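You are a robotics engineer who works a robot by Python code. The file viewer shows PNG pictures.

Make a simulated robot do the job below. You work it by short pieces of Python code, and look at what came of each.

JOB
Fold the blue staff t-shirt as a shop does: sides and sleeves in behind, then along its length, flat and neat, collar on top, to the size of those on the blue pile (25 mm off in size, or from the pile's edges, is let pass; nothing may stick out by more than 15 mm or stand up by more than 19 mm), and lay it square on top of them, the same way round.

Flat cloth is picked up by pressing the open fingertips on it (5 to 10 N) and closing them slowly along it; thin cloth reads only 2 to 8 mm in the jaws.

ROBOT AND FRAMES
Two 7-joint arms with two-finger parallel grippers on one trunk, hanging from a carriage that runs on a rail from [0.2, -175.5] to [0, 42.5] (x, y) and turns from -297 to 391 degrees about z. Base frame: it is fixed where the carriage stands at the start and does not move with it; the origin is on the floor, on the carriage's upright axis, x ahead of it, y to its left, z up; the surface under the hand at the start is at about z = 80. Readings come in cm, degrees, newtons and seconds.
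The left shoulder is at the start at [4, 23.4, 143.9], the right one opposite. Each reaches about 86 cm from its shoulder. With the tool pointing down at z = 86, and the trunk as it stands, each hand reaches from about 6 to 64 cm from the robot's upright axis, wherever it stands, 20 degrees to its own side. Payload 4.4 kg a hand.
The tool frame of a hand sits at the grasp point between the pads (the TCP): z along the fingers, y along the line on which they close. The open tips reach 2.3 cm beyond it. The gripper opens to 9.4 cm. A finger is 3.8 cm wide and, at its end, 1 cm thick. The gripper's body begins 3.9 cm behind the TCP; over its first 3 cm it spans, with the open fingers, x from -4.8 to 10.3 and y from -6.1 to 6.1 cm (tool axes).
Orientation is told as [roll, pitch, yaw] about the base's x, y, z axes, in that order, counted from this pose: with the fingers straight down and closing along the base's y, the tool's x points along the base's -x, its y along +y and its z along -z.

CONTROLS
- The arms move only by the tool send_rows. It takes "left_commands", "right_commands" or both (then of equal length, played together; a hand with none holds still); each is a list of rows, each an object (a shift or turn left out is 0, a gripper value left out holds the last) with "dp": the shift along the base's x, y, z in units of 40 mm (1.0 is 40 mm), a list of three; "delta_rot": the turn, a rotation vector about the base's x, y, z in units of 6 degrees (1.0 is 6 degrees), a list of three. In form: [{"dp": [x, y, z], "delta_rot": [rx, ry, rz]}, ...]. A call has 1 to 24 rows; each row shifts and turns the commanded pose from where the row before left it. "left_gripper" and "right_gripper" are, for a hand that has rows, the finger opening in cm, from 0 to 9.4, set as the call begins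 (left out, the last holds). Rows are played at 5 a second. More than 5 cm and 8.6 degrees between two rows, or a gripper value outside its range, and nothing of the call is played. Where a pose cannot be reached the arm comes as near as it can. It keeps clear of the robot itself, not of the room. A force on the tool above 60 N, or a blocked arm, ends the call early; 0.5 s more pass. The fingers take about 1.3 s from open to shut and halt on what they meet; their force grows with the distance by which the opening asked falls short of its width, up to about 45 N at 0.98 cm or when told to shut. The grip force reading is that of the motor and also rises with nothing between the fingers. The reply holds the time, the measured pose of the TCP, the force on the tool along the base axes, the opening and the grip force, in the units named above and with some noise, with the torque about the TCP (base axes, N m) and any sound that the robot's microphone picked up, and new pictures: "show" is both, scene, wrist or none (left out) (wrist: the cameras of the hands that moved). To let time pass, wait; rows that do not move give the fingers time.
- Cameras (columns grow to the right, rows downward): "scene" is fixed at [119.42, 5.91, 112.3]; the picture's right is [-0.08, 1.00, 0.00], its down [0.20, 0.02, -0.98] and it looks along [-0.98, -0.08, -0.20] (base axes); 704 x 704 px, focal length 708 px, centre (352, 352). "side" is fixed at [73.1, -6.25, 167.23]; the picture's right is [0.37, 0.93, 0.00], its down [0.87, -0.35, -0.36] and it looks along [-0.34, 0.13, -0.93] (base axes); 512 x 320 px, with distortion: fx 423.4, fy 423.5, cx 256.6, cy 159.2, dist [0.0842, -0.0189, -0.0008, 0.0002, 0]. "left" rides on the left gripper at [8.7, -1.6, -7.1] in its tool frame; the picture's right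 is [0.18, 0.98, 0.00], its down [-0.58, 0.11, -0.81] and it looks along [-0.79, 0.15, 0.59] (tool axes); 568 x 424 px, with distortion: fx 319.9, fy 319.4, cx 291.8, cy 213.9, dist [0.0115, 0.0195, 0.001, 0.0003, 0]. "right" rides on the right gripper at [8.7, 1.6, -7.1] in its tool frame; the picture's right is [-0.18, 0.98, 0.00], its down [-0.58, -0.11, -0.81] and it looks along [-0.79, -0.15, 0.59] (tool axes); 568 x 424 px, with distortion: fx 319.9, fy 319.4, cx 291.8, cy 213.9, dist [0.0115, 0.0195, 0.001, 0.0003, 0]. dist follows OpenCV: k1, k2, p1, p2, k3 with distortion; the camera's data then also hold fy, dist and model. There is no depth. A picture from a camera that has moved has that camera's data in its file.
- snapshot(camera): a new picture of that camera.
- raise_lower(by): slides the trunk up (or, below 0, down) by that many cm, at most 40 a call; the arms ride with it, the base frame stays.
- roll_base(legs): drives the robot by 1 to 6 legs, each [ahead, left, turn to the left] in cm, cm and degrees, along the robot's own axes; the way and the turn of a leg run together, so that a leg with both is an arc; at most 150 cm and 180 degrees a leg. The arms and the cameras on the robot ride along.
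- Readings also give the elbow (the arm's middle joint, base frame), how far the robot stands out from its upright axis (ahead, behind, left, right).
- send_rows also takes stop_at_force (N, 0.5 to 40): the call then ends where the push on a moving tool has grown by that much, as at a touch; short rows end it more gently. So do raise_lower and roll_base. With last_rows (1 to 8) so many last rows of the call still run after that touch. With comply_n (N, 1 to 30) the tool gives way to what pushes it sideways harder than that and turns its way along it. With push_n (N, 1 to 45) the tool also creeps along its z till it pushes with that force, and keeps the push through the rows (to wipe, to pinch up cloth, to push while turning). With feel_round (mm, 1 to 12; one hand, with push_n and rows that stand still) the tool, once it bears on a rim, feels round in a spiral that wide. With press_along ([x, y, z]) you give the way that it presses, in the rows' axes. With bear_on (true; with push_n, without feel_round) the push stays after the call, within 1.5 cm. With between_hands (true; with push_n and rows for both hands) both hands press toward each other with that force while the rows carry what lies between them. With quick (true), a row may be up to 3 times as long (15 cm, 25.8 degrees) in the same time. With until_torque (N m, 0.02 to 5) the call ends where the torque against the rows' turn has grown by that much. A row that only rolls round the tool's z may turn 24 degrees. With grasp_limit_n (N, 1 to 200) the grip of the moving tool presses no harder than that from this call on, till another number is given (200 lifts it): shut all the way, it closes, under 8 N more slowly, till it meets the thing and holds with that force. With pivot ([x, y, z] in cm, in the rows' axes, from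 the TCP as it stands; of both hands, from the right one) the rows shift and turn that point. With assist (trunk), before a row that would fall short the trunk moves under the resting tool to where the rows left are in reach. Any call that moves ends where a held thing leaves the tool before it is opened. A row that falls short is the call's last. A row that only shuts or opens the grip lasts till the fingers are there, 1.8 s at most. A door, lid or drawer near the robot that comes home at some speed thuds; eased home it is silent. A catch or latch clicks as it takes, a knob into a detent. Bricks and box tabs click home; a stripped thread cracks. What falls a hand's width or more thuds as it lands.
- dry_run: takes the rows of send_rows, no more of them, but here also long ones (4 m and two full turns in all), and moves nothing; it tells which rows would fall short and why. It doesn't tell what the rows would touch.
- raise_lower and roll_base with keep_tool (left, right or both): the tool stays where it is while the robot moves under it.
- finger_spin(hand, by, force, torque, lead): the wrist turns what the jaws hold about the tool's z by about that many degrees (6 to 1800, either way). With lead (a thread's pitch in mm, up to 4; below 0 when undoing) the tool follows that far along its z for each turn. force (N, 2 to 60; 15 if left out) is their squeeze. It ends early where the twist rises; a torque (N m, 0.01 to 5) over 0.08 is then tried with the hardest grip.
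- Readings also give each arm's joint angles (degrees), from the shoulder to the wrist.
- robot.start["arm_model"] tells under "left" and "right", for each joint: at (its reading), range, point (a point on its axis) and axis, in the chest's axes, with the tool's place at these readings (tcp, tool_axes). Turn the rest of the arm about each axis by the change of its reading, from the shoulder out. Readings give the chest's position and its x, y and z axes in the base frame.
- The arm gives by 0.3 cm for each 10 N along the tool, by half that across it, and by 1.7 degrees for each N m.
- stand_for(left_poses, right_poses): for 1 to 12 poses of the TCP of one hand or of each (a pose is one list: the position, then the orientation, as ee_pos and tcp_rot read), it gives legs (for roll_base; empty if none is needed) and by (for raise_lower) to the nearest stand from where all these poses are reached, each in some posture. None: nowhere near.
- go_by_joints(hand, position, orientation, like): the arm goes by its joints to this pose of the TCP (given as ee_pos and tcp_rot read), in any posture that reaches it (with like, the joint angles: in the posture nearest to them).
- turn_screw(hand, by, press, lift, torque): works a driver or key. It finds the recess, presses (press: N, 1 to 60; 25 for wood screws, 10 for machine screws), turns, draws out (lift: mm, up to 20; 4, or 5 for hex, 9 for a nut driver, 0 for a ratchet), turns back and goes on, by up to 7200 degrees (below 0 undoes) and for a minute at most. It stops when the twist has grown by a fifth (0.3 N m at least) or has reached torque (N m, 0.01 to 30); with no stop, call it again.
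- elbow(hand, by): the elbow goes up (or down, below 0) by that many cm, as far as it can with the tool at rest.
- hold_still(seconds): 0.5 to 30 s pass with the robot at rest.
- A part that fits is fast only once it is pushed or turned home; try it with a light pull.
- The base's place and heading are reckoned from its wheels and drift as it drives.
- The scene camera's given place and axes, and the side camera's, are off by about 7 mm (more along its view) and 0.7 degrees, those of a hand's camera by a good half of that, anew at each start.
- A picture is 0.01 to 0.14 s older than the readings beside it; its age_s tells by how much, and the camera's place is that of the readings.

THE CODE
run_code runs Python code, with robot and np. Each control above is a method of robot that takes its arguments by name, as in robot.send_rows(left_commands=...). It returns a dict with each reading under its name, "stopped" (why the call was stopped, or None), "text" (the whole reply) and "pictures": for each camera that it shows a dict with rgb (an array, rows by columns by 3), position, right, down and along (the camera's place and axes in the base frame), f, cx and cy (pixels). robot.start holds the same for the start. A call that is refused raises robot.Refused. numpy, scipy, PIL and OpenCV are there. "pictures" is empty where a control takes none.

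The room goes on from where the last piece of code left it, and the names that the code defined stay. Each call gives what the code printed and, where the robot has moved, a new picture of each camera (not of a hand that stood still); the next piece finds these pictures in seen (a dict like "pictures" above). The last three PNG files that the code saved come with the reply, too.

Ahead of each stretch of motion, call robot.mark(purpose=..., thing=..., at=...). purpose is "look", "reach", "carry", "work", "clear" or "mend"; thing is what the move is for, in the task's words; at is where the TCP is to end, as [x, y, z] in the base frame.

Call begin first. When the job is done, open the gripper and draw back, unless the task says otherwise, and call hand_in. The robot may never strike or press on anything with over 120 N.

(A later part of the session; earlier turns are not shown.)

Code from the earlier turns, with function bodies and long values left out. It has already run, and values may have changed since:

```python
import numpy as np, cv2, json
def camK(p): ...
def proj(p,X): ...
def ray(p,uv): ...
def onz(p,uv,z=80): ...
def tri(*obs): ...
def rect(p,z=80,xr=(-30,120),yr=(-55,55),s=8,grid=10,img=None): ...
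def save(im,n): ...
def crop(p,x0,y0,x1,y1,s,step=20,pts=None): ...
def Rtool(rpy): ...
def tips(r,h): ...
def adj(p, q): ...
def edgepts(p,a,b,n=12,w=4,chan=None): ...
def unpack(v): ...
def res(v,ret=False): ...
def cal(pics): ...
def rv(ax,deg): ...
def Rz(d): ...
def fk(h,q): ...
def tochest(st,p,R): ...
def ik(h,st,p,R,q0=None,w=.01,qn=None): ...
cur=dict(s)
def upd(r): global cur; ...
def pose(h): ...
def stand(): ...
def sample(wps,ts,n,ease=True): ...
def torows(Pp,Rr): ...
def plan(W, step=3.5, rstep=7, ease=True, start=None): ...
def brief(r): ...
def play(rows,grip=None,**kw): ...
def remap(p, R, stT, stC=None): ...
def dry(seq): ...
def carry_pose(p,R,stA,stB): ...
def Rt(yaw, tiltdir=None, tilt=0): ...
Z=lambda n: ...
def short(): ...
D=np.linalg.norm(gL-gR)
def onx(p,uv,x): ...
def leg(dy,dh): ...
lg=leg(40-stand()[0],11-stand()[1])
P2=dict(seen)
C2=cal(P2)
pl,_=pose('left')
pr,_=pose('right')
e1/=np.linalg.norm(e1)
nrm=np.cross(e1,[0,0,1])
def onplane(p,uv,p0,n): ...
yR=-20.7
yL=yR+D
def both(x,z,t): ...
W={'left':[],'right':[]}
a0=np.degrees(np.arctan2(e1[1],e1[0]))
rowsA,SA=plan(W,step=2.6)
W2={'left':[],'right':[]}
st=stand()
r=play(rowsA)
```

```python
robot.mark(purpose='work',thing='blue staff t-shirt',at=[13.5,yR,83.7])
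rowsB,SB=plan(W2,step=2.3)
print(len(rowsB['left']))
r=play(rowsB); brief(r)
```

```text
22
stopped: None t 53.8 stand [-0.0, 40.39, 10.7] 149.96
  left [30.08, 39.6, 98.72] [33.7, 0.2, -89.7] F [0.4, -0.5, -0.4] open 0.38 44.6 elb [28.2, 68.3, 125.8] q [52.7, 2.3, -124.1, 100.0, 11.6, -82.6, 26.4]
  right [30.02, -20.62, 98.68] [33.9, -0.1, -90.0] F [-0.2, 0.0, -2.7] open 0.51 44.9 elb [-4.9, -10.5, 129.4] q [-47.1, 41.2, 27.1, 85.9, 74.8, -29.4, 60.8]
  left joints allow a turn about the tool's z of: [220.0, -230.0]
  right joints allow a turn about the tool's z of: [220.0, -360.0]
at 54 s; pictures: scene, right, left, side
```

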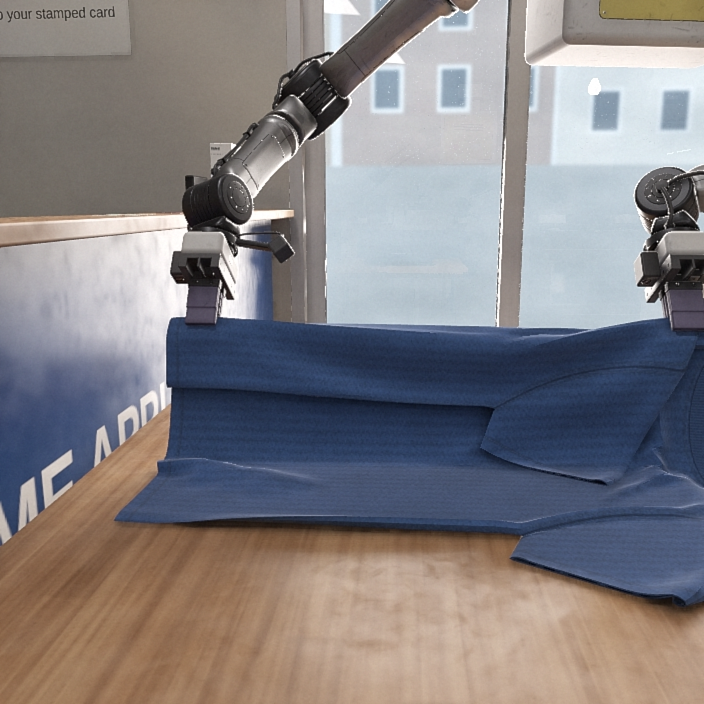

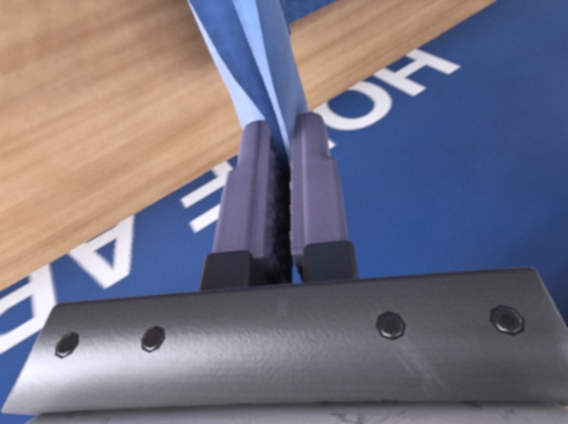

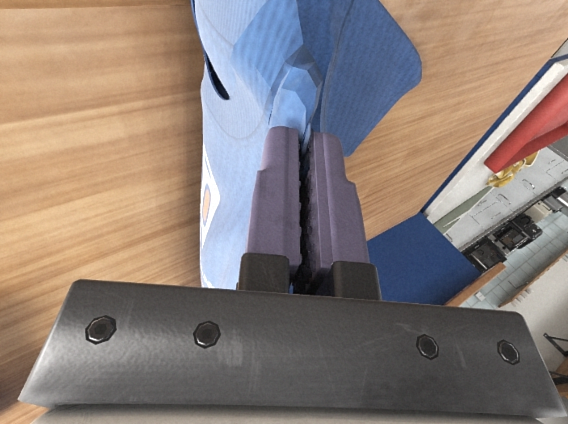

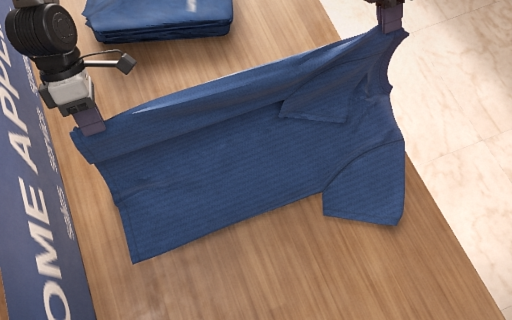

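```python
W3={'left':[],'right':[]}
for x,z,t in[(21,91,37),(15,85.2,40),(13,83.8,40)]:
    l,rr=both(x,z,t);W3['left'].append(l);W3['right'].append(rr)
rowsC,SC=plan(W3,step=2.0)
r=play(rowsC); brief(r)
```

```text
stopped: None t 57.7 stand [-0.0, 40.39, 10.6] 149.89
  left [12.94, 39.6, 83.78] [40.0, 0.3, -90.1] F [0.2, 0.3, 1.1] open 0.38 45.1 elb [10.3, 65.9, 113.9] q [19.4, 3.6, -124.9, 75.8, -22.7, -80.0, 30.9]
  right [13.01, -20.71, 83.83] [40.1, 0.1, -90.0] F [1.8, -0.8, -3.2] open 0.51 45.4 elb [-5.71, 0.4, 119.8] q [-33.1, 20.2, 42.0, 48.3, 110.6, -42.2, -15.3]
  left joints allow a turn about the tool's z of: [220.0, -180.0]
  right joints allow a turn about the tool's z of: [210.0, -150.0]
at 58 s; pictures: scene, right, left, side
```

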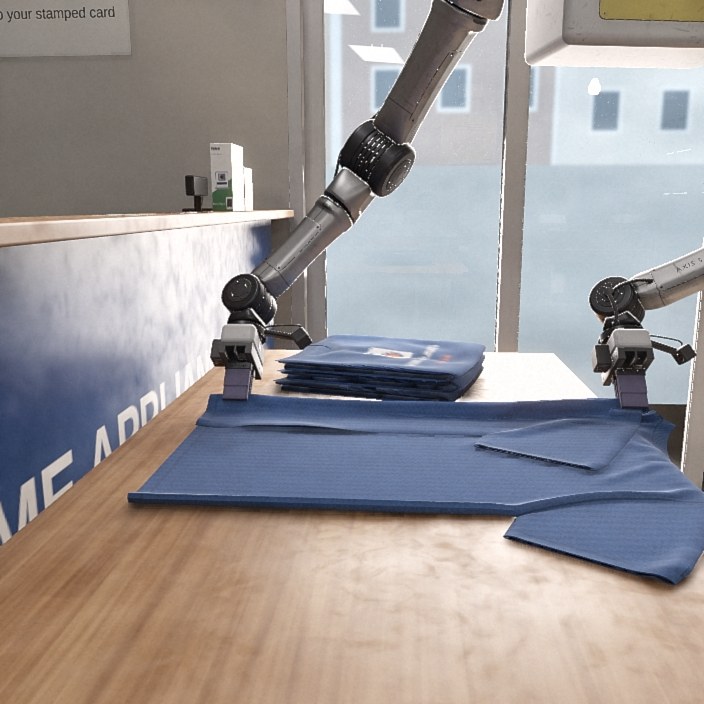

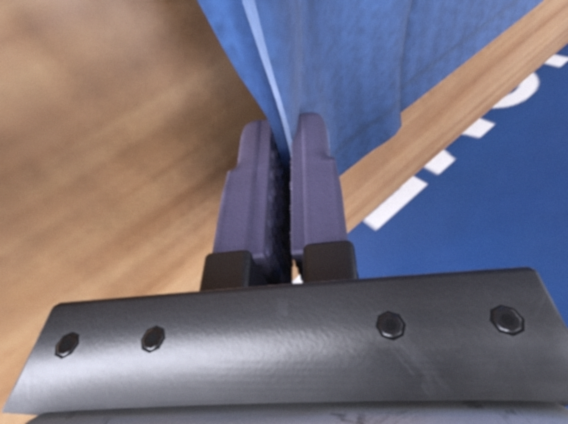

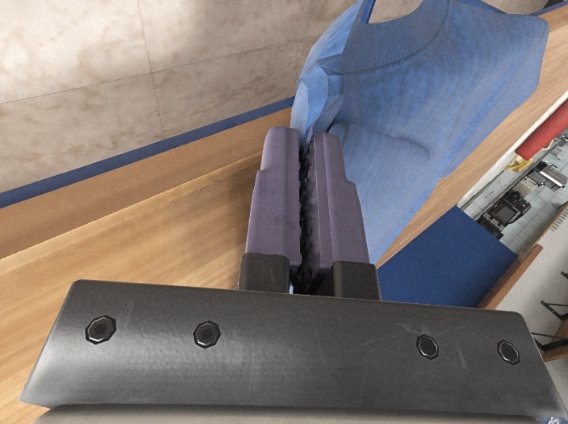

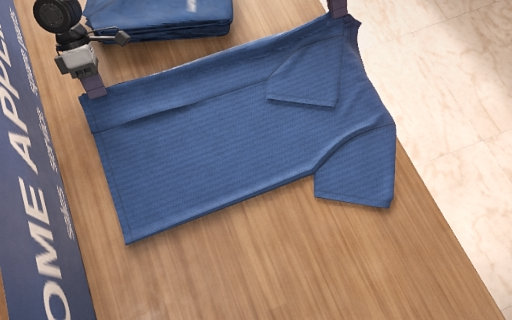

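```python
P3=dict(seen);C3=cal(P3)
save(rect(C3['side'],z=80.6,xr=(0,75),yr=(-40,55),s=14,grid=5),'a.png')
save(rect(C3['scene'],z=80.6,xr=(0,75),yr=(-40,55),s=14,grid=5),'b.png')
T=np.vstack([tips(cur,'left'),tips(cur,'right')])
save(np.hstack([crop(P3['scene'],190,340,290,440,7,pts=proj(C3['scene'],T)),crop(P3['scene'],590,350,690,450,7,pts=proj(C3['scene'],T))]),'c.png')
```

```text
at 58 s; pictures: a.png, b.png, c.png
```

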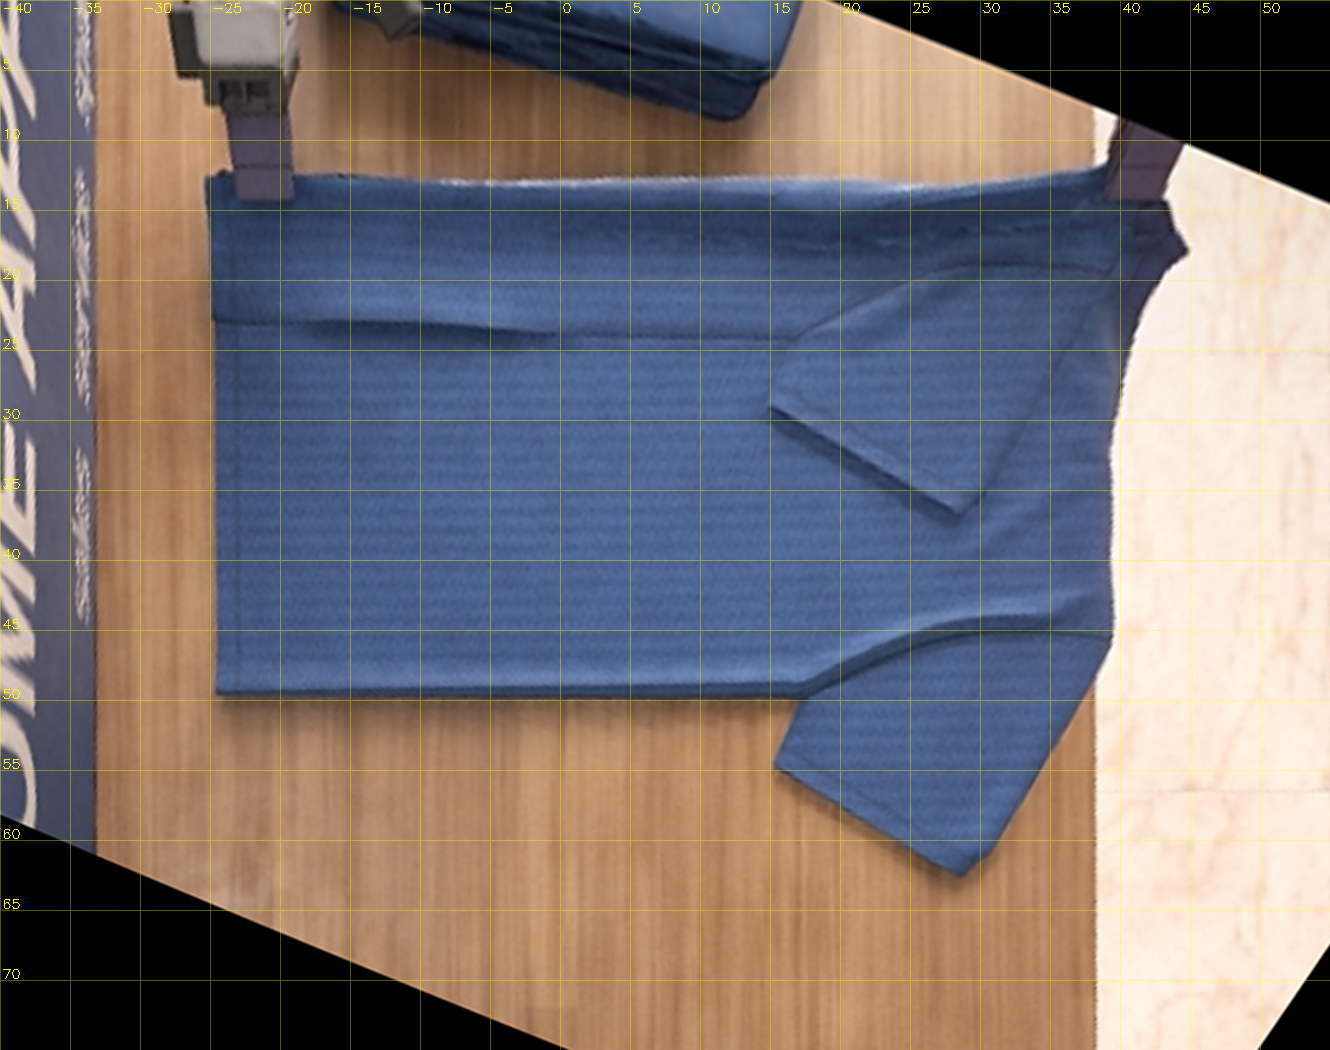

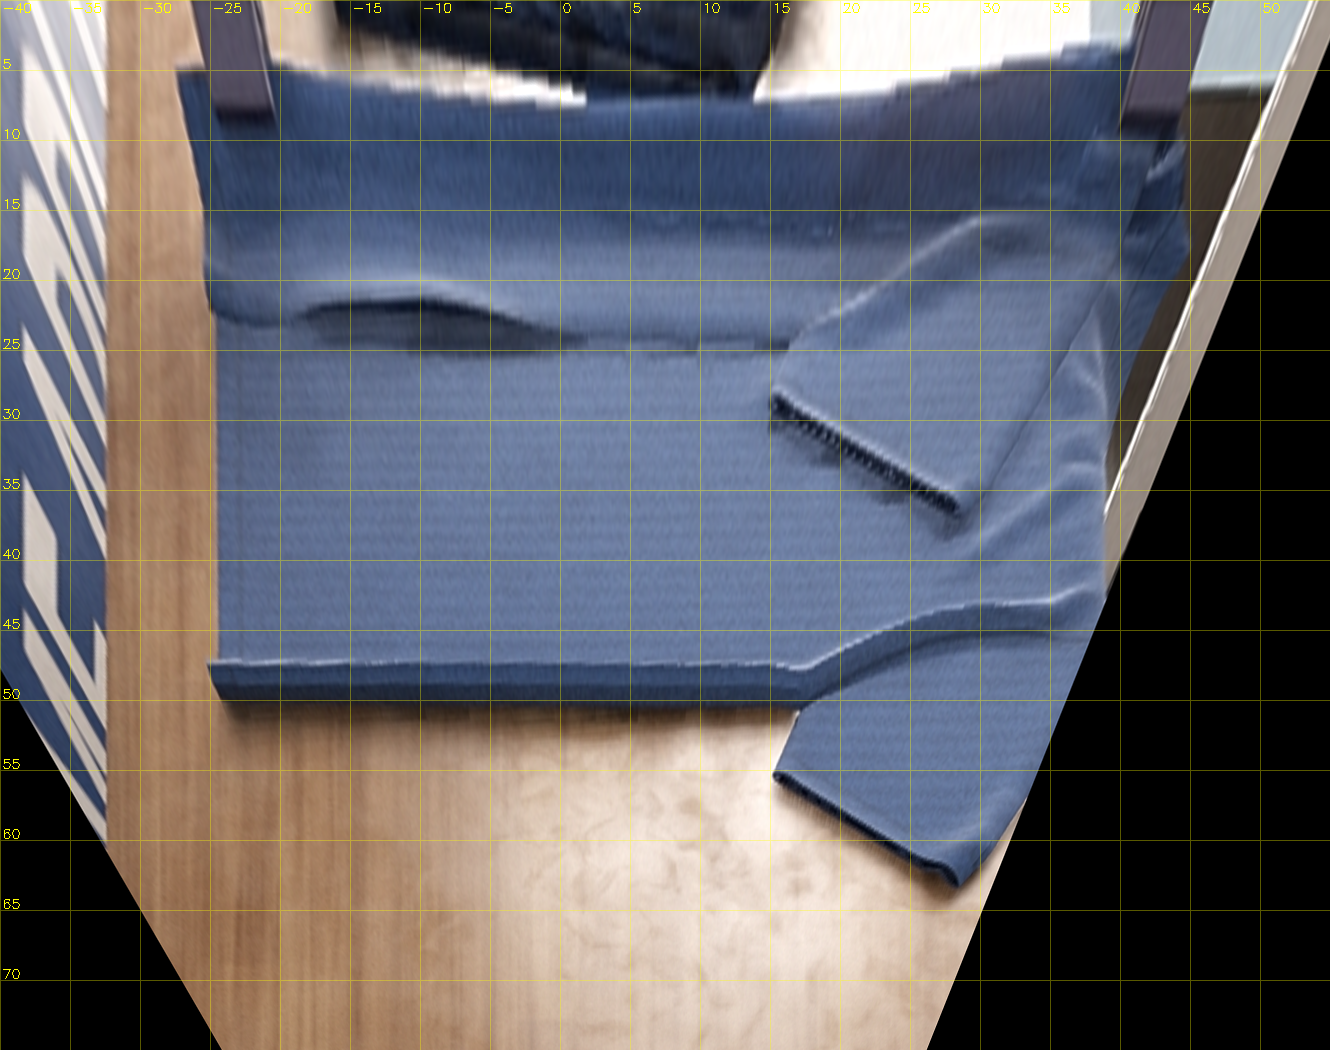

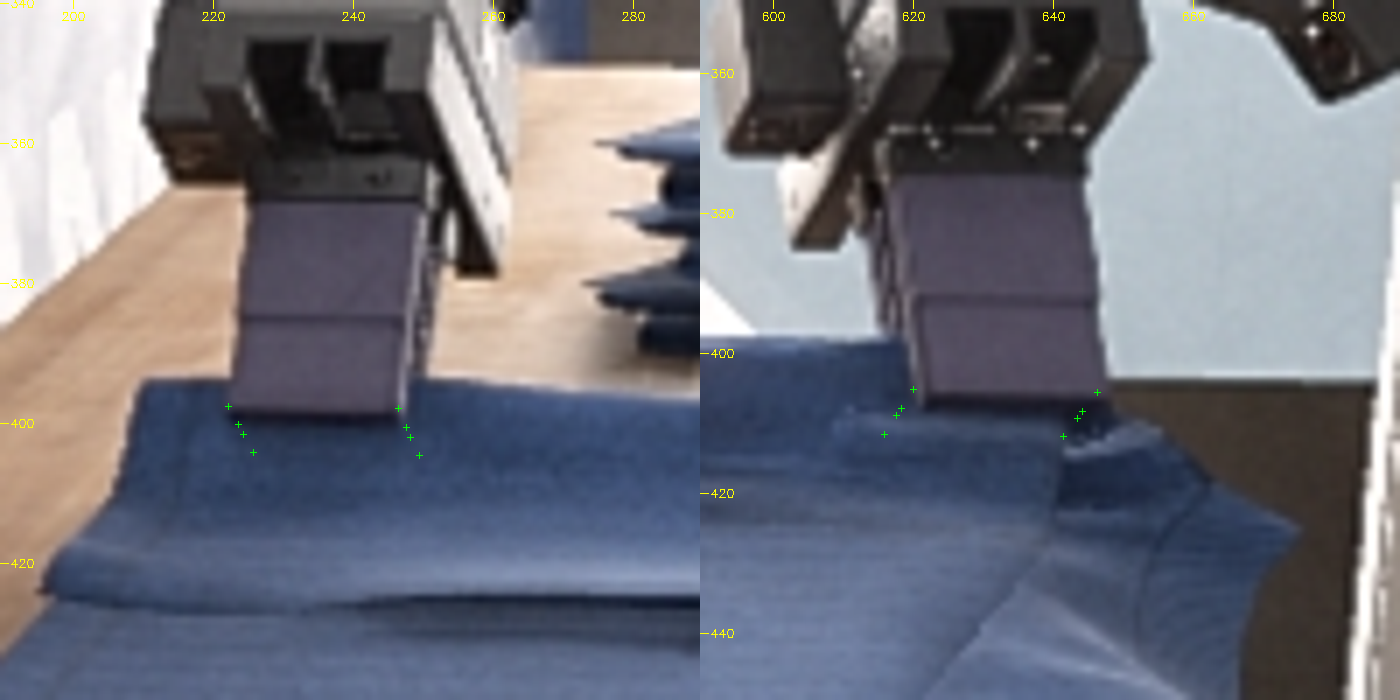

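```python
robot.mark(purpose='clear',thing='blue staff t-shirt',at=[14.,yR,99.])
r=upd(robot.send_rows(left_commands=Z(1),right_commands=Z(1),left_gripper=2.6,right_gripper=2.6)); short()
Wc={'left':[],'right':[]}
for x,z,t in[(11.3,86.8,38),(12,92,28),(16,99,14)]:
    l,rr=both(x,z,t);Wc['left'].append(l);Wc['right'].append(rr)
rows,S=plan(Wc,step=2.5)
r=play(rows); brief(r)
```

```text
58.7 ('l', [12.98, 39.59, 83.78], [-0.7, 1.4, 1.2], 2.56, 0.0) ('r', [13.04, -20.73, 83.84], [0.3, -1.4, -2.5], 2.61, 0.0)
stopped: None t 60.7 stand [0.01, 40.39, 10.6] 149.94
  left [15.95, 39.6, 99.02] [14.0, -0.1, -90.1] F [1.4, 2.0, -1.5] open 2.56 0.1 elb [17.4, 71.8, 117.7] q [31.8, 11.0, -110.4, 111.7, 12.2, -92.5, 11.4]
  right [15.94, -20.73, 98.96] [14.4, -0.1, -89.8] F [1.1, -2.0, -1.4] open 2.61 0.0 elb [-12.5, -7.8, 132.2] q [-59.3, 32.5, 37.0, 93.6, 65.2, -47.4, 62.9]
  left joints allow a turn about the tool's z of: [230.0, -230.0]
  right joints allow a turn about the tool's z of: [220.0, -240.0]
at 61 s; pictures: scene, right, left, side
```

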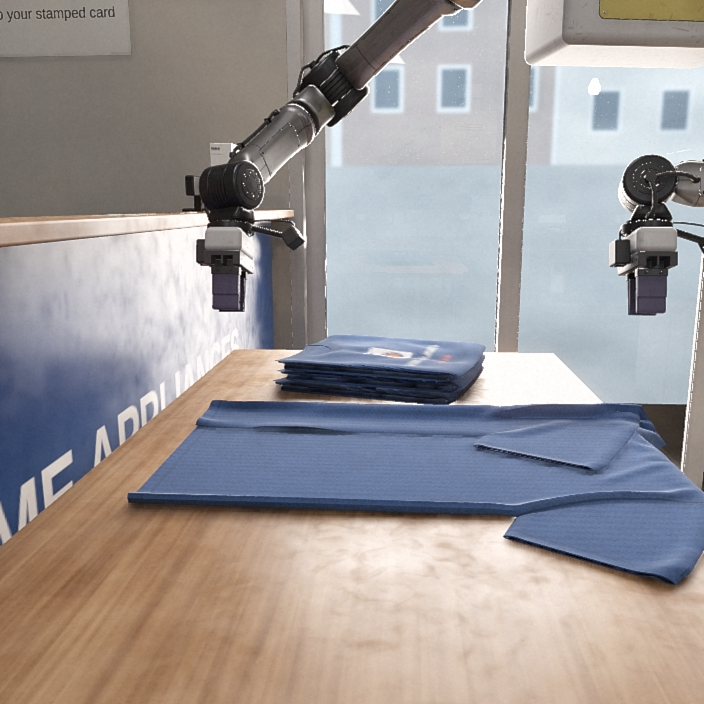

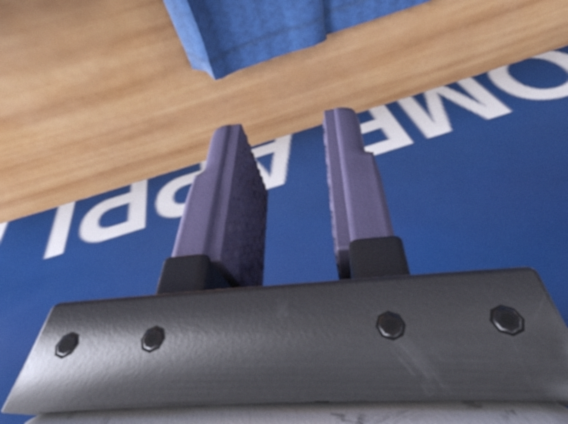

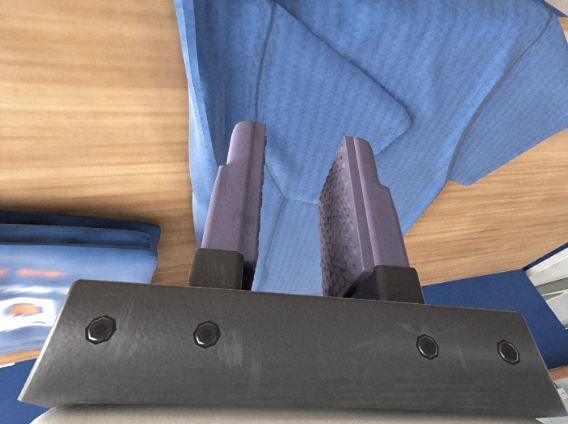

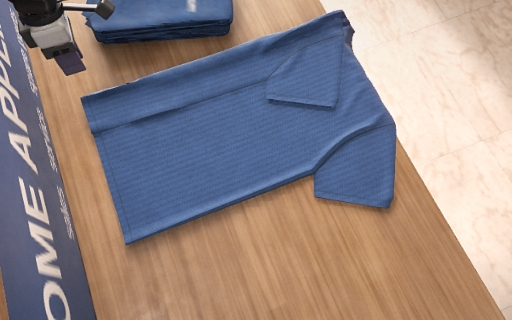

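```python
P4=dict(seen);C4=cal(P4)
save(rect(C4['side'],z=80.8,xr=(0,70),yr=(-40,55),s=14,grid=5),'a.png')
save(np.vstack([crop(P4['scene'],170,385,440,455,5),crop(P4['scene'],434,385,704,455,5)]),'b.png')
save(np.hstack([crop(P4['right'],140,0,360,110,3),crop(P4['left'],140,0,360,110,3)]),'c.png')
print(tri((C4['scene'],(211,401)),(C4['side'],(81,96.5)),(C4['right'],(217,79))))
print(onz(C4['right'],[(217,79),(328,38)],80.8))
```

```text
(array([ 13.45, -24.66,  81.6 ]), [array([1.9, 0.8]), array([-1. , -0.2]), array([1.9, 1.3])])
[[ 13.27 -24.93  80.8 ]
 [ 22.76 -24.45  80.8 ]]
at 61 s; pictures: a.png, b.png, c.png
```

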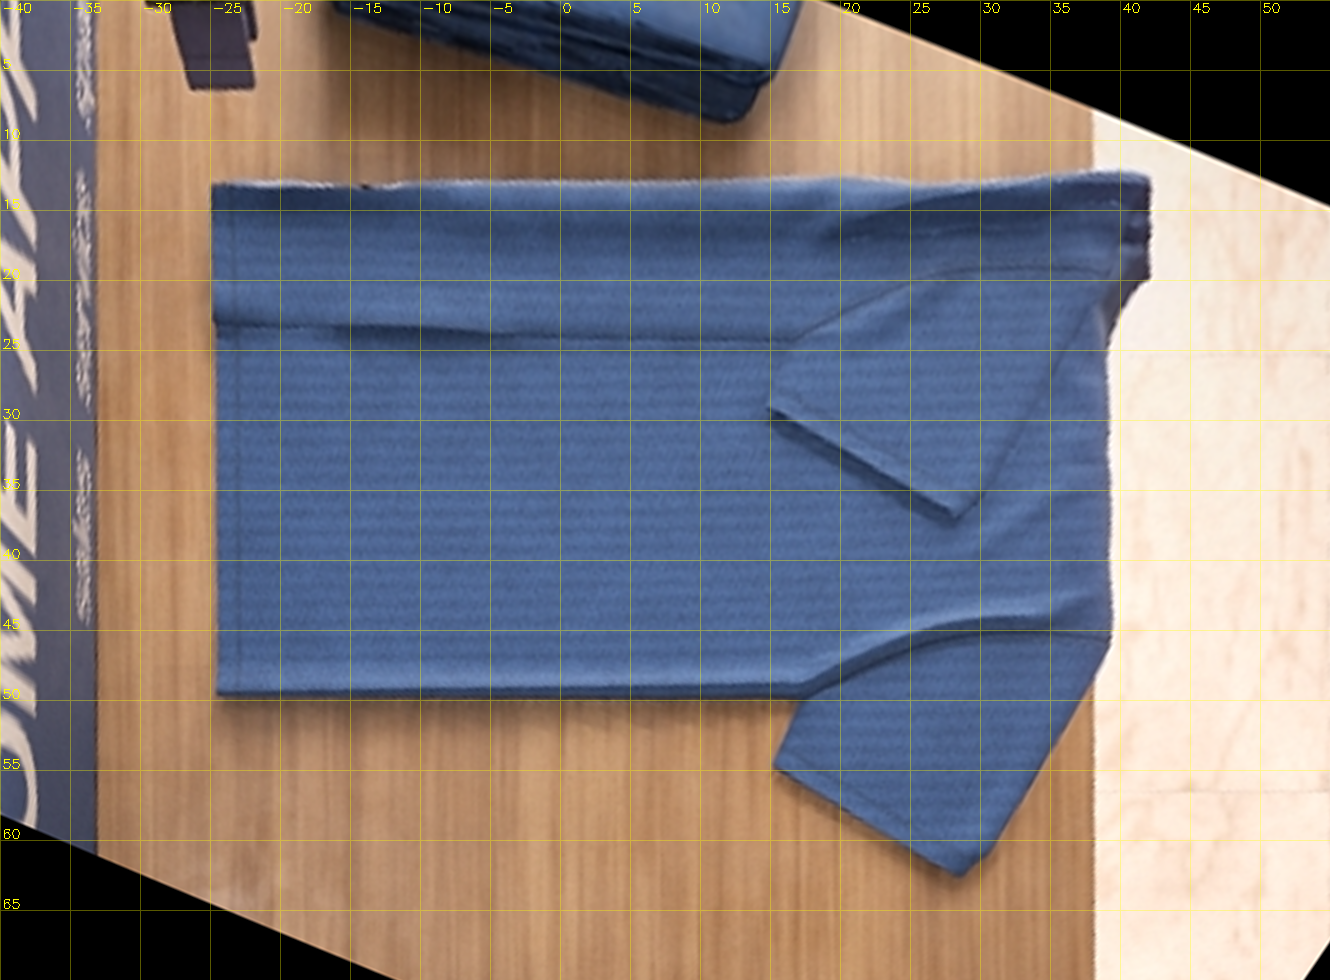

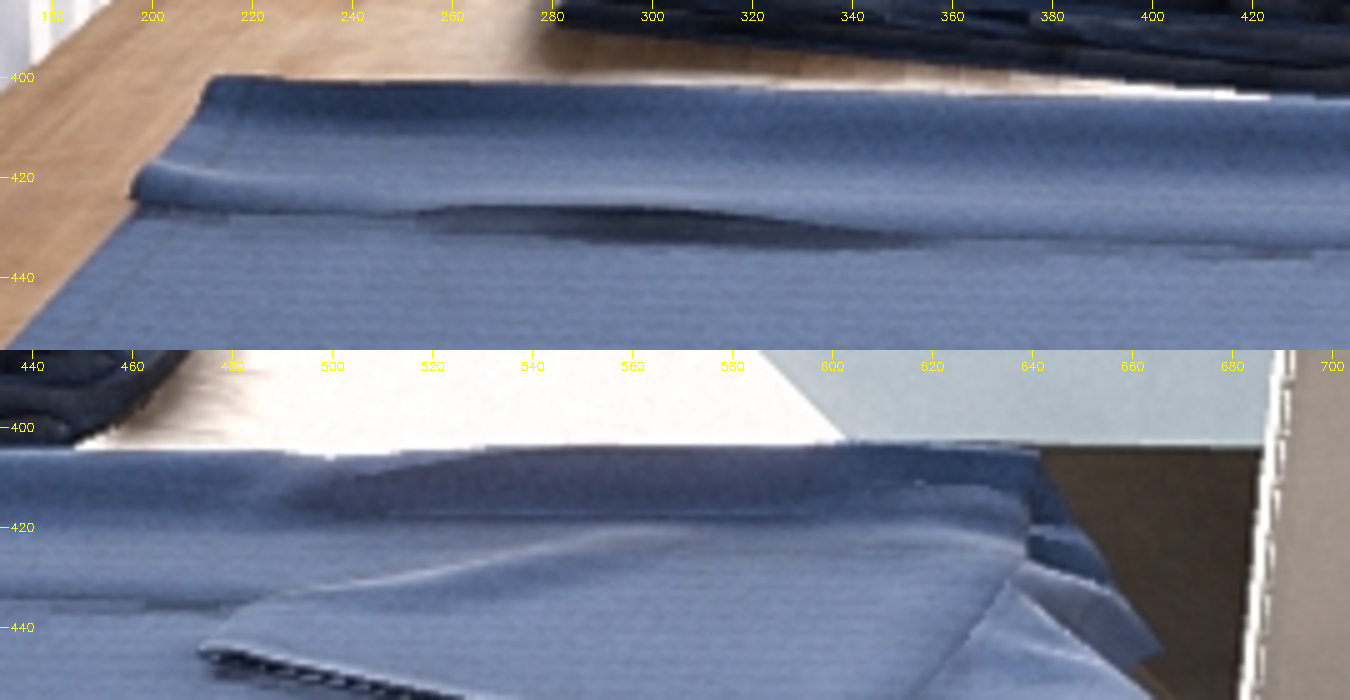

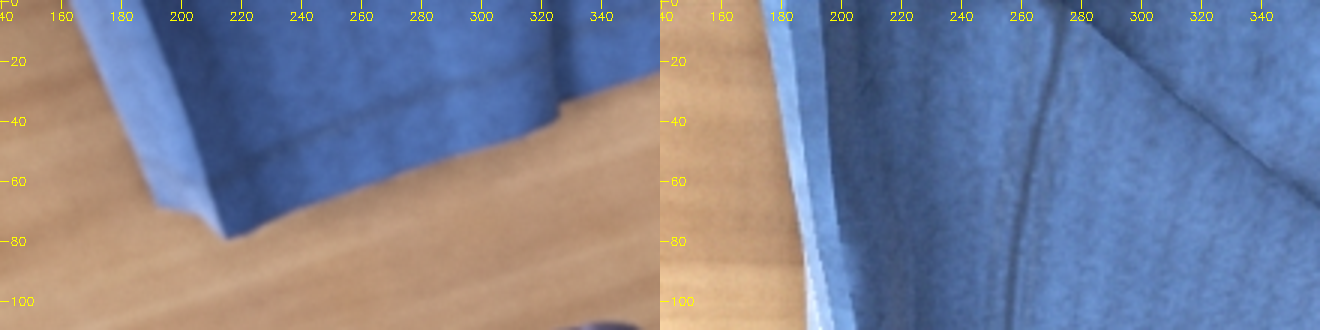

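```python
def tcp_from_tip(tip,R): return np.array(tip,float)-2.3*R[:,2]
nC=np.array([.861,-.508])
RL0=Rt(-120.5);RR0=Rt(-90)
cL=np.array([56.8,24.0]);cR=np.array([48.75,-22.3])
def foldB(f,tl=(55.6,24.75),tr=(47.1,-22.3),xs=80.6):
    out={}
    for h,t,z1,yaw0,yaw1 in(('left',tl,82.2,-120.5,-59.5),('right',tr,81.7,-90,-90)):
        a=t[0]-xs/2; ph=np.pi*f; ex=2/1.65
        cx=np.sign(np.cos(ph))*abs(np.cos(ph))**ex; sz=abs(np.sin(ph))**ex
        tip=[xs/2+a*cx,t[1],80.3+(z1-80.3)*f+.86*a*sz]
        yaw=yaw0+(yaw1-yaw0)*f
        R=Rt(yaw,[-np.sin(np.radians(yaw)),np.cos(np.radians(yaw))],42*np.clip((f-.25)/.7,0,1))
        out[h]=(tcp_from_tip(tip,R),R)
    return out
st3=(30,-15,128)
hov={'left':([*cL,88],RL0),'right':([*cR,88],RR0)}
pre={h:carry_pose(*hov[h],st3,stand()) for h in hov};print({h:pre[h][0] for h in pre})
r=dry([(st3,hov),(st3,{'left':([*cL,82],RL0),'right':([*cR,82],RR0)})]+[(st3,foldB(f)) for f in(.2,.4,.6,.8,1)])
for f in(0,.25,.5,.75,1): print({h:v[0] for h,v in foldB(f).items()})
```

```text
{'left': array([ 53.82,  59.52, 109.94]), 'right': array([ 66.56,  14.29, 109.94])}
every row is in reach
{'left': array([55.6 , 24.75, 82.6 ]), 'right': array([ 47.1, -22.3,  82.6])}
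{'left': array([50.35, 24.75, 91.72]), 'right': array([ 44.77, -22.3 ,  86.79])}
{'left': array([39.7 , 24.75, 96.63]), 'right': array([ 39.7 , -22.3 ,  89.07])}
{'left': array([29.14, 24.45, 92.36]), 'right': array([ 34.68, -22.3 ,  87.18])}
{'left': array([23.67, 23.97, 83.91]), 'right': array([ 31.96, -22.3 ,  83.41])}
at 61 s; pictures: scene, side
```

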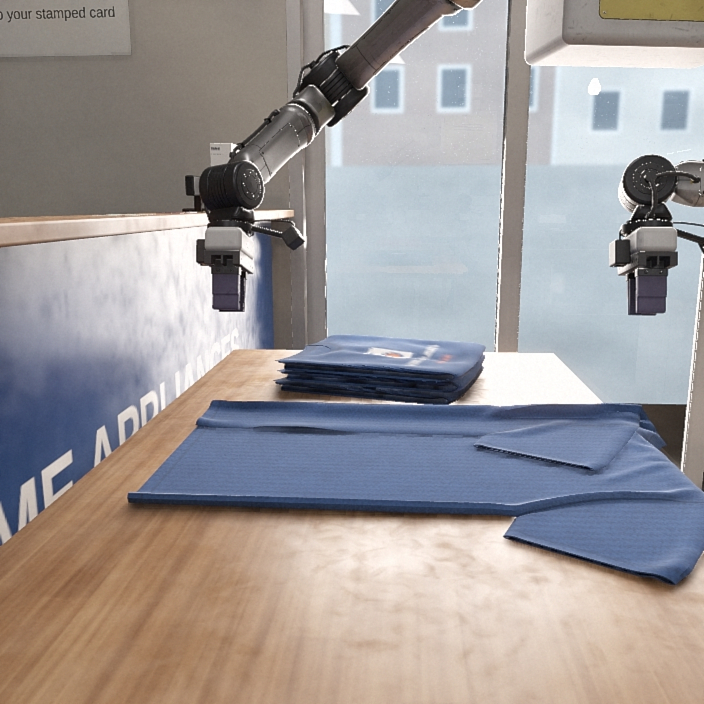

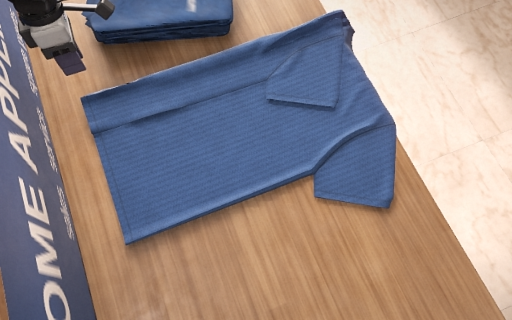

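```python
robot.mark(purpose='reach',thing='blue staff t-shirt',at=[float(cR[0]),float(cR[1]),82.5])
rows,S=plan({h:[pre[h]] for h in pre},step=4)
r=play(rows,grip={'left':3.0,'right':3.6}); short()
r=upd(robot.roll_base(legs=[leg(st3[0]-stand()[0],st3[1]-stand()[1])])); brief(r)
```

```text
64.4 ('l', [53.85, 59.48, 110.01], [-0.6, 0.9, 0.4], 2.97, 0.1) ('r', [66.65, 14.33, 110.0], [0.0, 0.4, -0.7], 3.61, 0.1)
stopped: None t 66.4 stand [0.21, 30.19, -15.6] 149.91
  left [56.64, 23.66, 109.98] [0.0, 0.1, -121.0] F [-0.1, 0.8, -0.2] open 2.97 0.1 elb [44.1, 52.8, 134.0] q [63.5, 20.6, -86.4, 75.3, 67.2, -78.4, -49.0]
  right [48.2, -22.56, 109.97] [-0.2, 0.1, -90.5] F [0.1, -1.7, 0.5] open 3.61 0.1 elb [16.5, -14.8, 125.6] q [39.9, 26.0, -21.4, 62.2, 33.4, -95.8, 79.7]
at 66 s; pictures: scene, right, left, side
```

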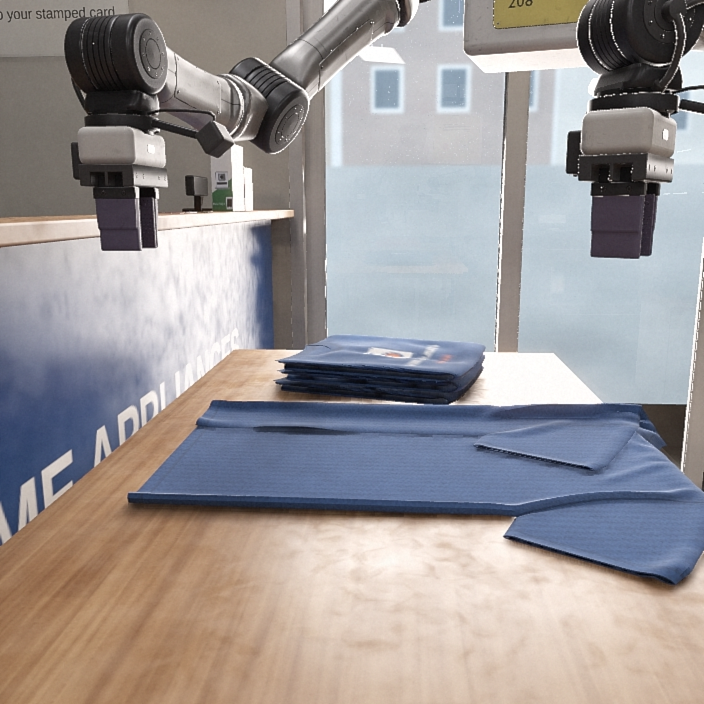

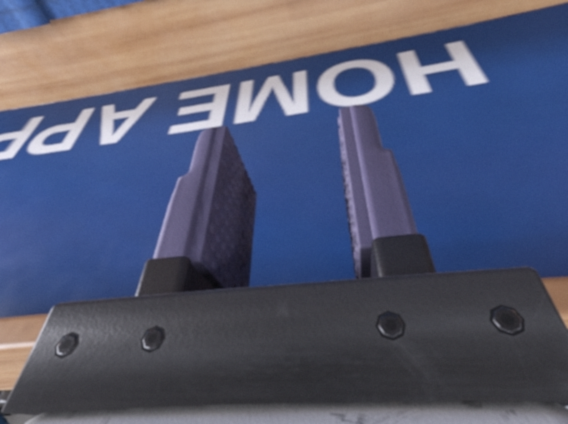

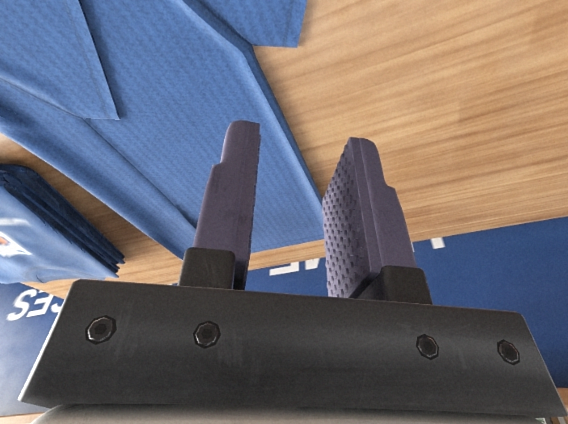

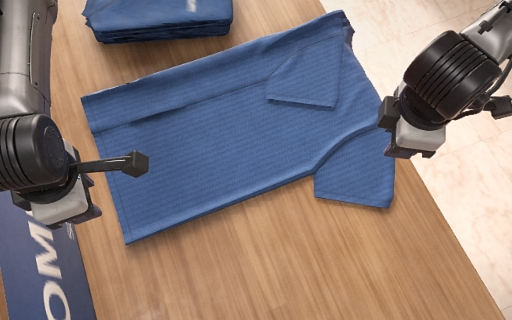

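```python
r=upd(robot.raise_lower(by=-23)); brief(r)
```

```text
stopped: None t 69.9 stand [0.21, 30.17, -15.6] 126.99
  left [56.62, 23.62, 87.04] [0.0, 0.1, -121.0] F [0.3, 1.0, 0.7] open 2.97 0.1 elb [44.1, 52.8, 111.0] q [63.5, 20.7, -86.5, 75.5, 67.2, -78.3, -48.9]
  right [48.22, -22.57, 87.07] [-0.1, 0.1, -90.5] F [-0.5, 0.8, -0.1] open 3.61 0.0 elb [16.5, -14.8, 102.7] q [39.9, 26.0, -21.4, 62.2, 33.5, -95.8, 79.7]
at 70 s; pictures: scene, right, left, side
```

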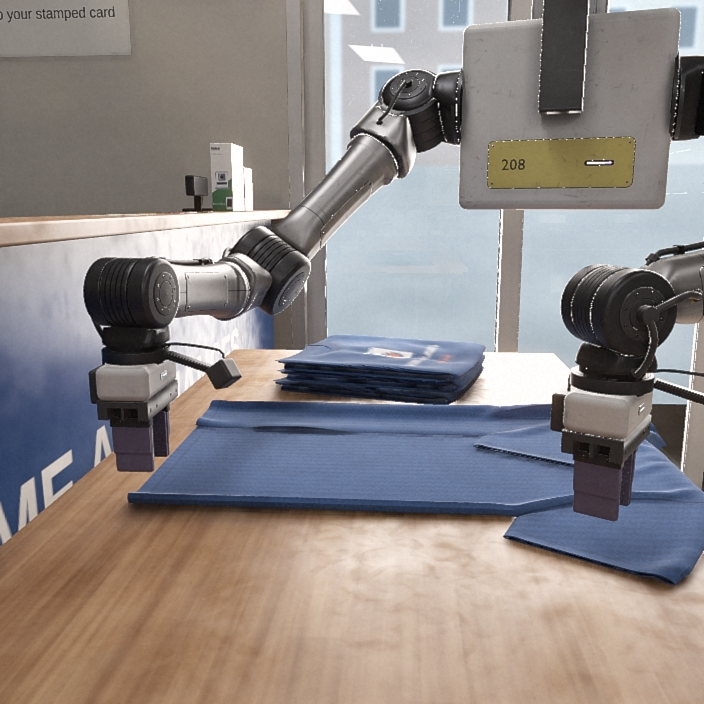

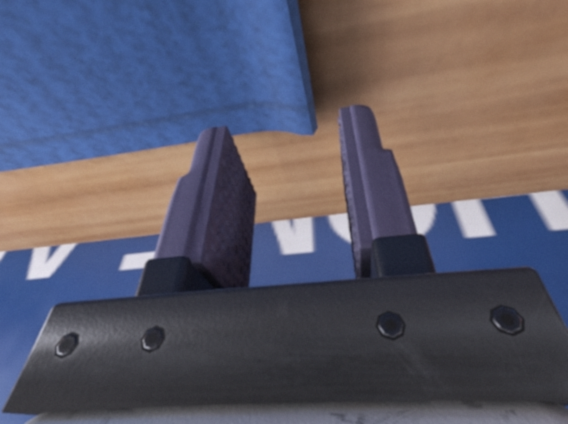

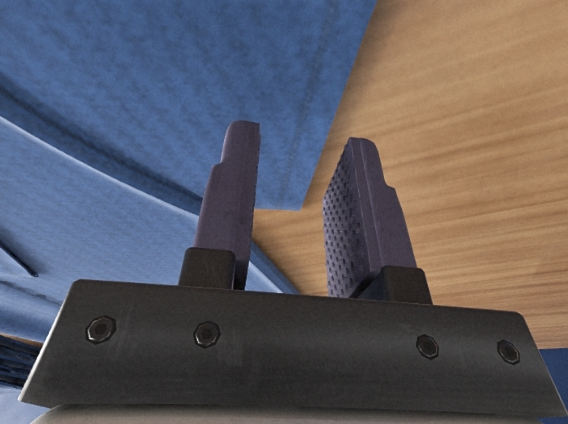

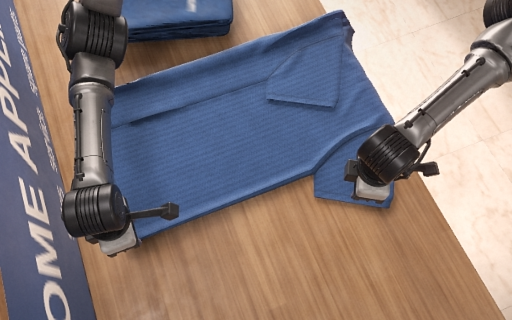

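```python
P5=dict(seen);C5=cal(P5)
def foot(im,h,xr,yr,s,col=(255,0,0)):
    for t in tips(cur,h): cv2.drawMarker(im,(int((t[1]-yr[0])*s),int((t[0]-xr[0])*s)),col,cv2.MARKER_CROSS,6,1)
    return im
a=foot(rect(C5['right'],z=80.6,xr=(38,60),yr=(-34,-12),s=30,grid=2),'right',(38,60),(-34,-12),30)
b=foot(rect(C5['left'],z=80.6,xr=(46,68),yr=(12,34),s=30,grid=2),'left',(46,68),(12,34),30)
save(np.hstack([a,b]),'a.png')
```

```text
at 70 s; pictures: a.png
```

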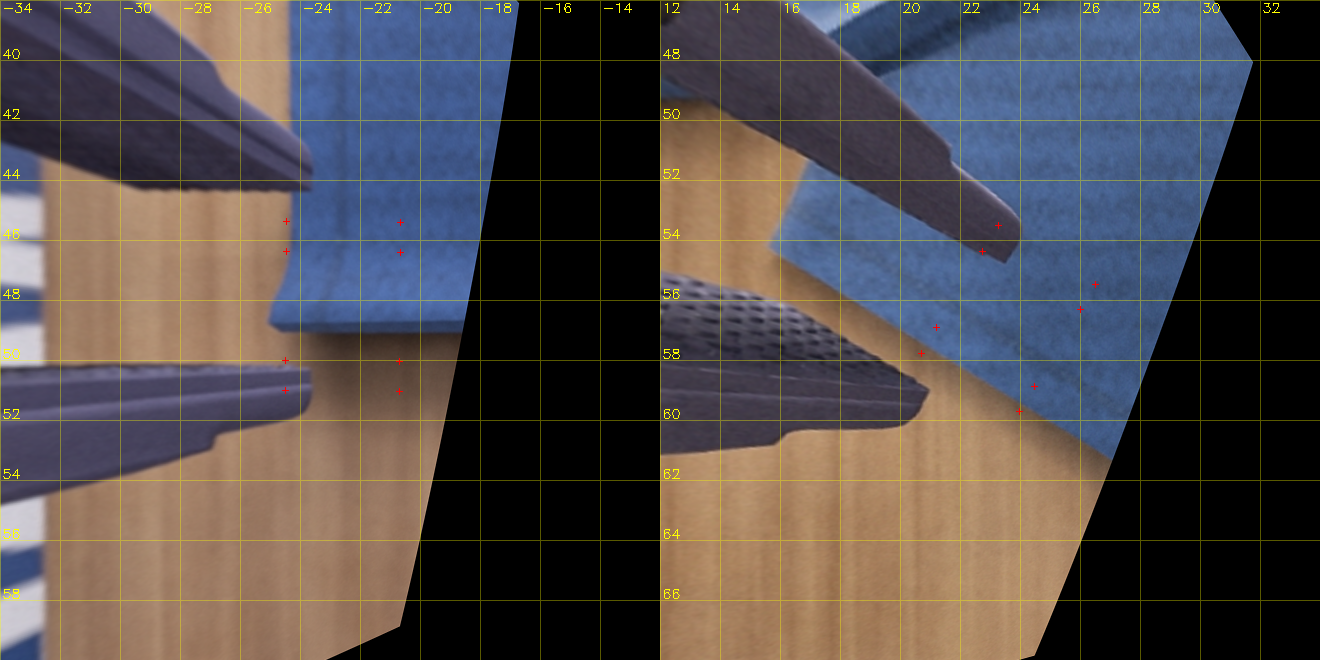

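```python
cL=np.array([56.3,23.85]);cR=np.array([48.2,-22.1])
rows,S=plan({'left':[([*cL,83.0],RL0)],'right':[([*cR,83.0],RR0)]},step=1.5)
r=play(rows); short()
r=upd(robot.send_rows(left_commands=Z(3),right_commands=Z(3),push_n=7)); short()
def pinch(ops,dirs,push=7,final_rows=3):
    prev={h:cur[h+'_opening'] for h in ops}
    n=len(next(iter(ops.values())))
    for i in range(n):
        a={}
        for h in ops:
            g=ops[h][i]; d=(prev[h]-max(g,.5))/2; prev[h]=g
            a[h+'_commands']=[dict(dp=[float(dirs[h][0]*d/4),float(dirs[h][1]*d/4),0])]+(Z(final_rows-1) if g==0 else [])
            a[h+'_gripper']=g
        r=upd(robot.send_rows(**a,push_n=push)); short()
        if r['stopped']: print(r['stopped']);break
    return r
r=pinch({'left':[2.1,1.3,0],'right':[2.4,1.3,0]},{'left':-nC,'right':[-1,0]}); brief(r)
```

```text
71.6 ('l', [56.33, 23.83, 82.94], [-0.6, 1.0, 0.0], 2.97, 0.1) ('r', [48.18, -22.1, 82.84], [-0.7, -0.9, 0.4], 3.61, 0.0)
72.5 ('l', [56.37, 23.78, 82.55], [-0.2, 2.0, 7.0], 2.95, 0.1) ('r', [48.24, -22.1, 82.56], [-2.4, -0.3, 6.0], 3.61, 0.6)
73.4 ('l', [56.06, 23.97, 82.56], [1.6, 1.5, 6.0], 2.07, 0.6) ('r', [47.74, -22.11, 82.56], [-2.0, 0.9, 5.3], 2.44, 0.9)
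74.3 ('l', [55.79, 24.16, 82.57], [2.8, 0.9, 6.8], 1.27, 0.0) ('r', [47.18, -22.18, 82.57], [-2.2, 1.9, 6.1], 1.22, 1.7)
75.5 ('l', [55.49, 24.32, 82.57], [1.4, -0.2, 7.4], 0.36, 44.4) ('r', [46.91, -22.14, 82.57], [-0.5, 2.0, 7.8], 0.36, 4.6)
stopped: None t 75.5 stand [0.21, 30.17, -15.6] 126.99
  left [55.49, 24.32, 82.57] [0.2, -0.3, -120.6] F [1.4, -0.2, 7.4] open 0.36 44.4 elb [42.9, 53.0, 108.7] q [59.4, 20.5, -87.2, 73.6, 64.3, -74.3, -49.0]
  right [46.91, -22.14, 82.57] [0.3, -0.1, -89.9] F [-0.5, 2.0, 7.8] open 0.36 4.6 elb [15.1, -14.01, 101.0] q [36.1, 25.4, -21.3, 60.7, 32.4, -90.4, 78.6]
  left joints allow a turn about the tool's z of: [120.0, -260.0]
  right joints allow a turn about the tool's z of: [130.0, -260.0]
at 76 s; pictures: scene, right, left, side
```

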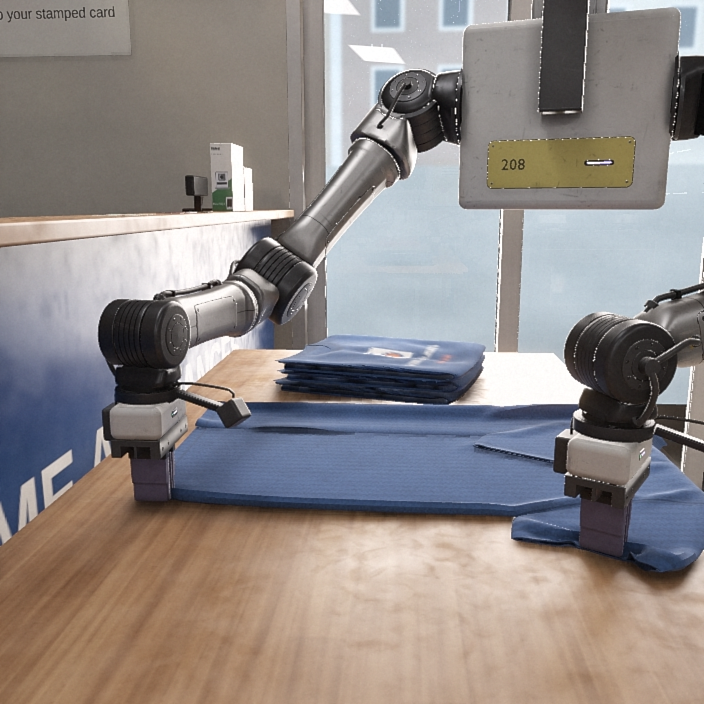

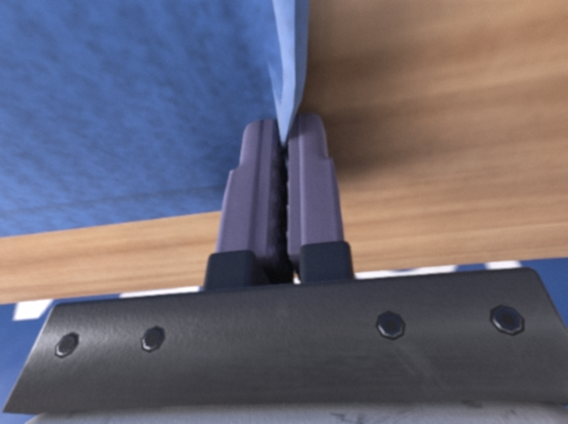

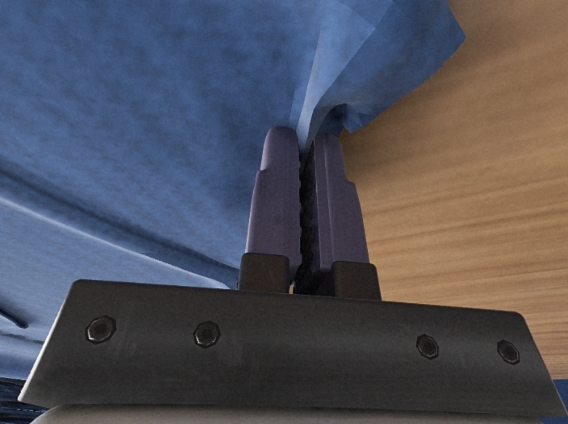

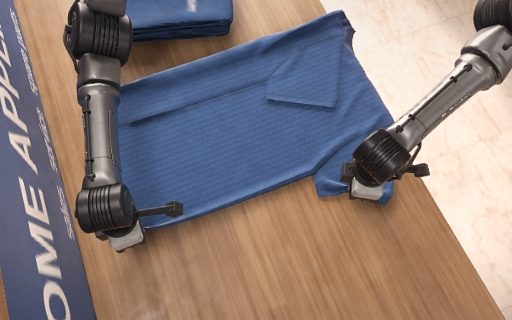

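```python
robot.mark(purpose='work',thing='blue staff t-shirt',at=[31.5,-22.1,83.4])
FB=lambda f: foldB(f,tl=(55.4,24.35),tr=(46.8,-22.1),xs=79.6)
def through(poses):
    rows={}
    for h in poses[0]:
        ps=[pose(h)]+[d[h] for d in poses]
        rows[h]=torows(np.array([p for p,R in ps]),np.array([R for p,R in ps]))
    mx=max(np.linalg.norm(x['dp'])*4 for v in rows.values() for x in v); mr=max(np.linalg.norm(x['delta_rot'])*6 for v in rows.values() for x in v)
    print('rows',len(poses),'max step',round(mx,2),round(mr,2))
    return rows
rows=through([FB(f) for f in (0.005,.02,.05,.09,.14,.19,.24,.29,.34,.39,.44,.48,.5)])
r=play(rows); brief(r)
```

```text
rows 13 max step 2.71 4.28
stopped: None t 78.9 stand [0.21, 30.17, -15.6] 126.9
  left [38.94, 24.5, 96.54] [14.7, 0.3, -89.9] F [1.5, 0.6, 0.0] open 0.34 45.2 elb [43.4, 55.9, 110.1] q [61.1, 25.1, -86.1, 122.0, 49.3, -101.4, 18.1]
  right [38.94, -21.98, 88.83] [14.4, 0.2, -90.0] F [0.5, 0.8, -0.3] open 0.26 45.4 elb [3.3, -16.9, 98.1] q [16.9, 34.8, -8.4, 94.6, 38.8, -91.3, 84.4]
  left joints allow a turn about the tool's z of: [220.0, -170.0]
  right joints allow a turn about the tool's z of: [180.0, -280.0]
at 79 s; pictures: scene, right, left, side
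```

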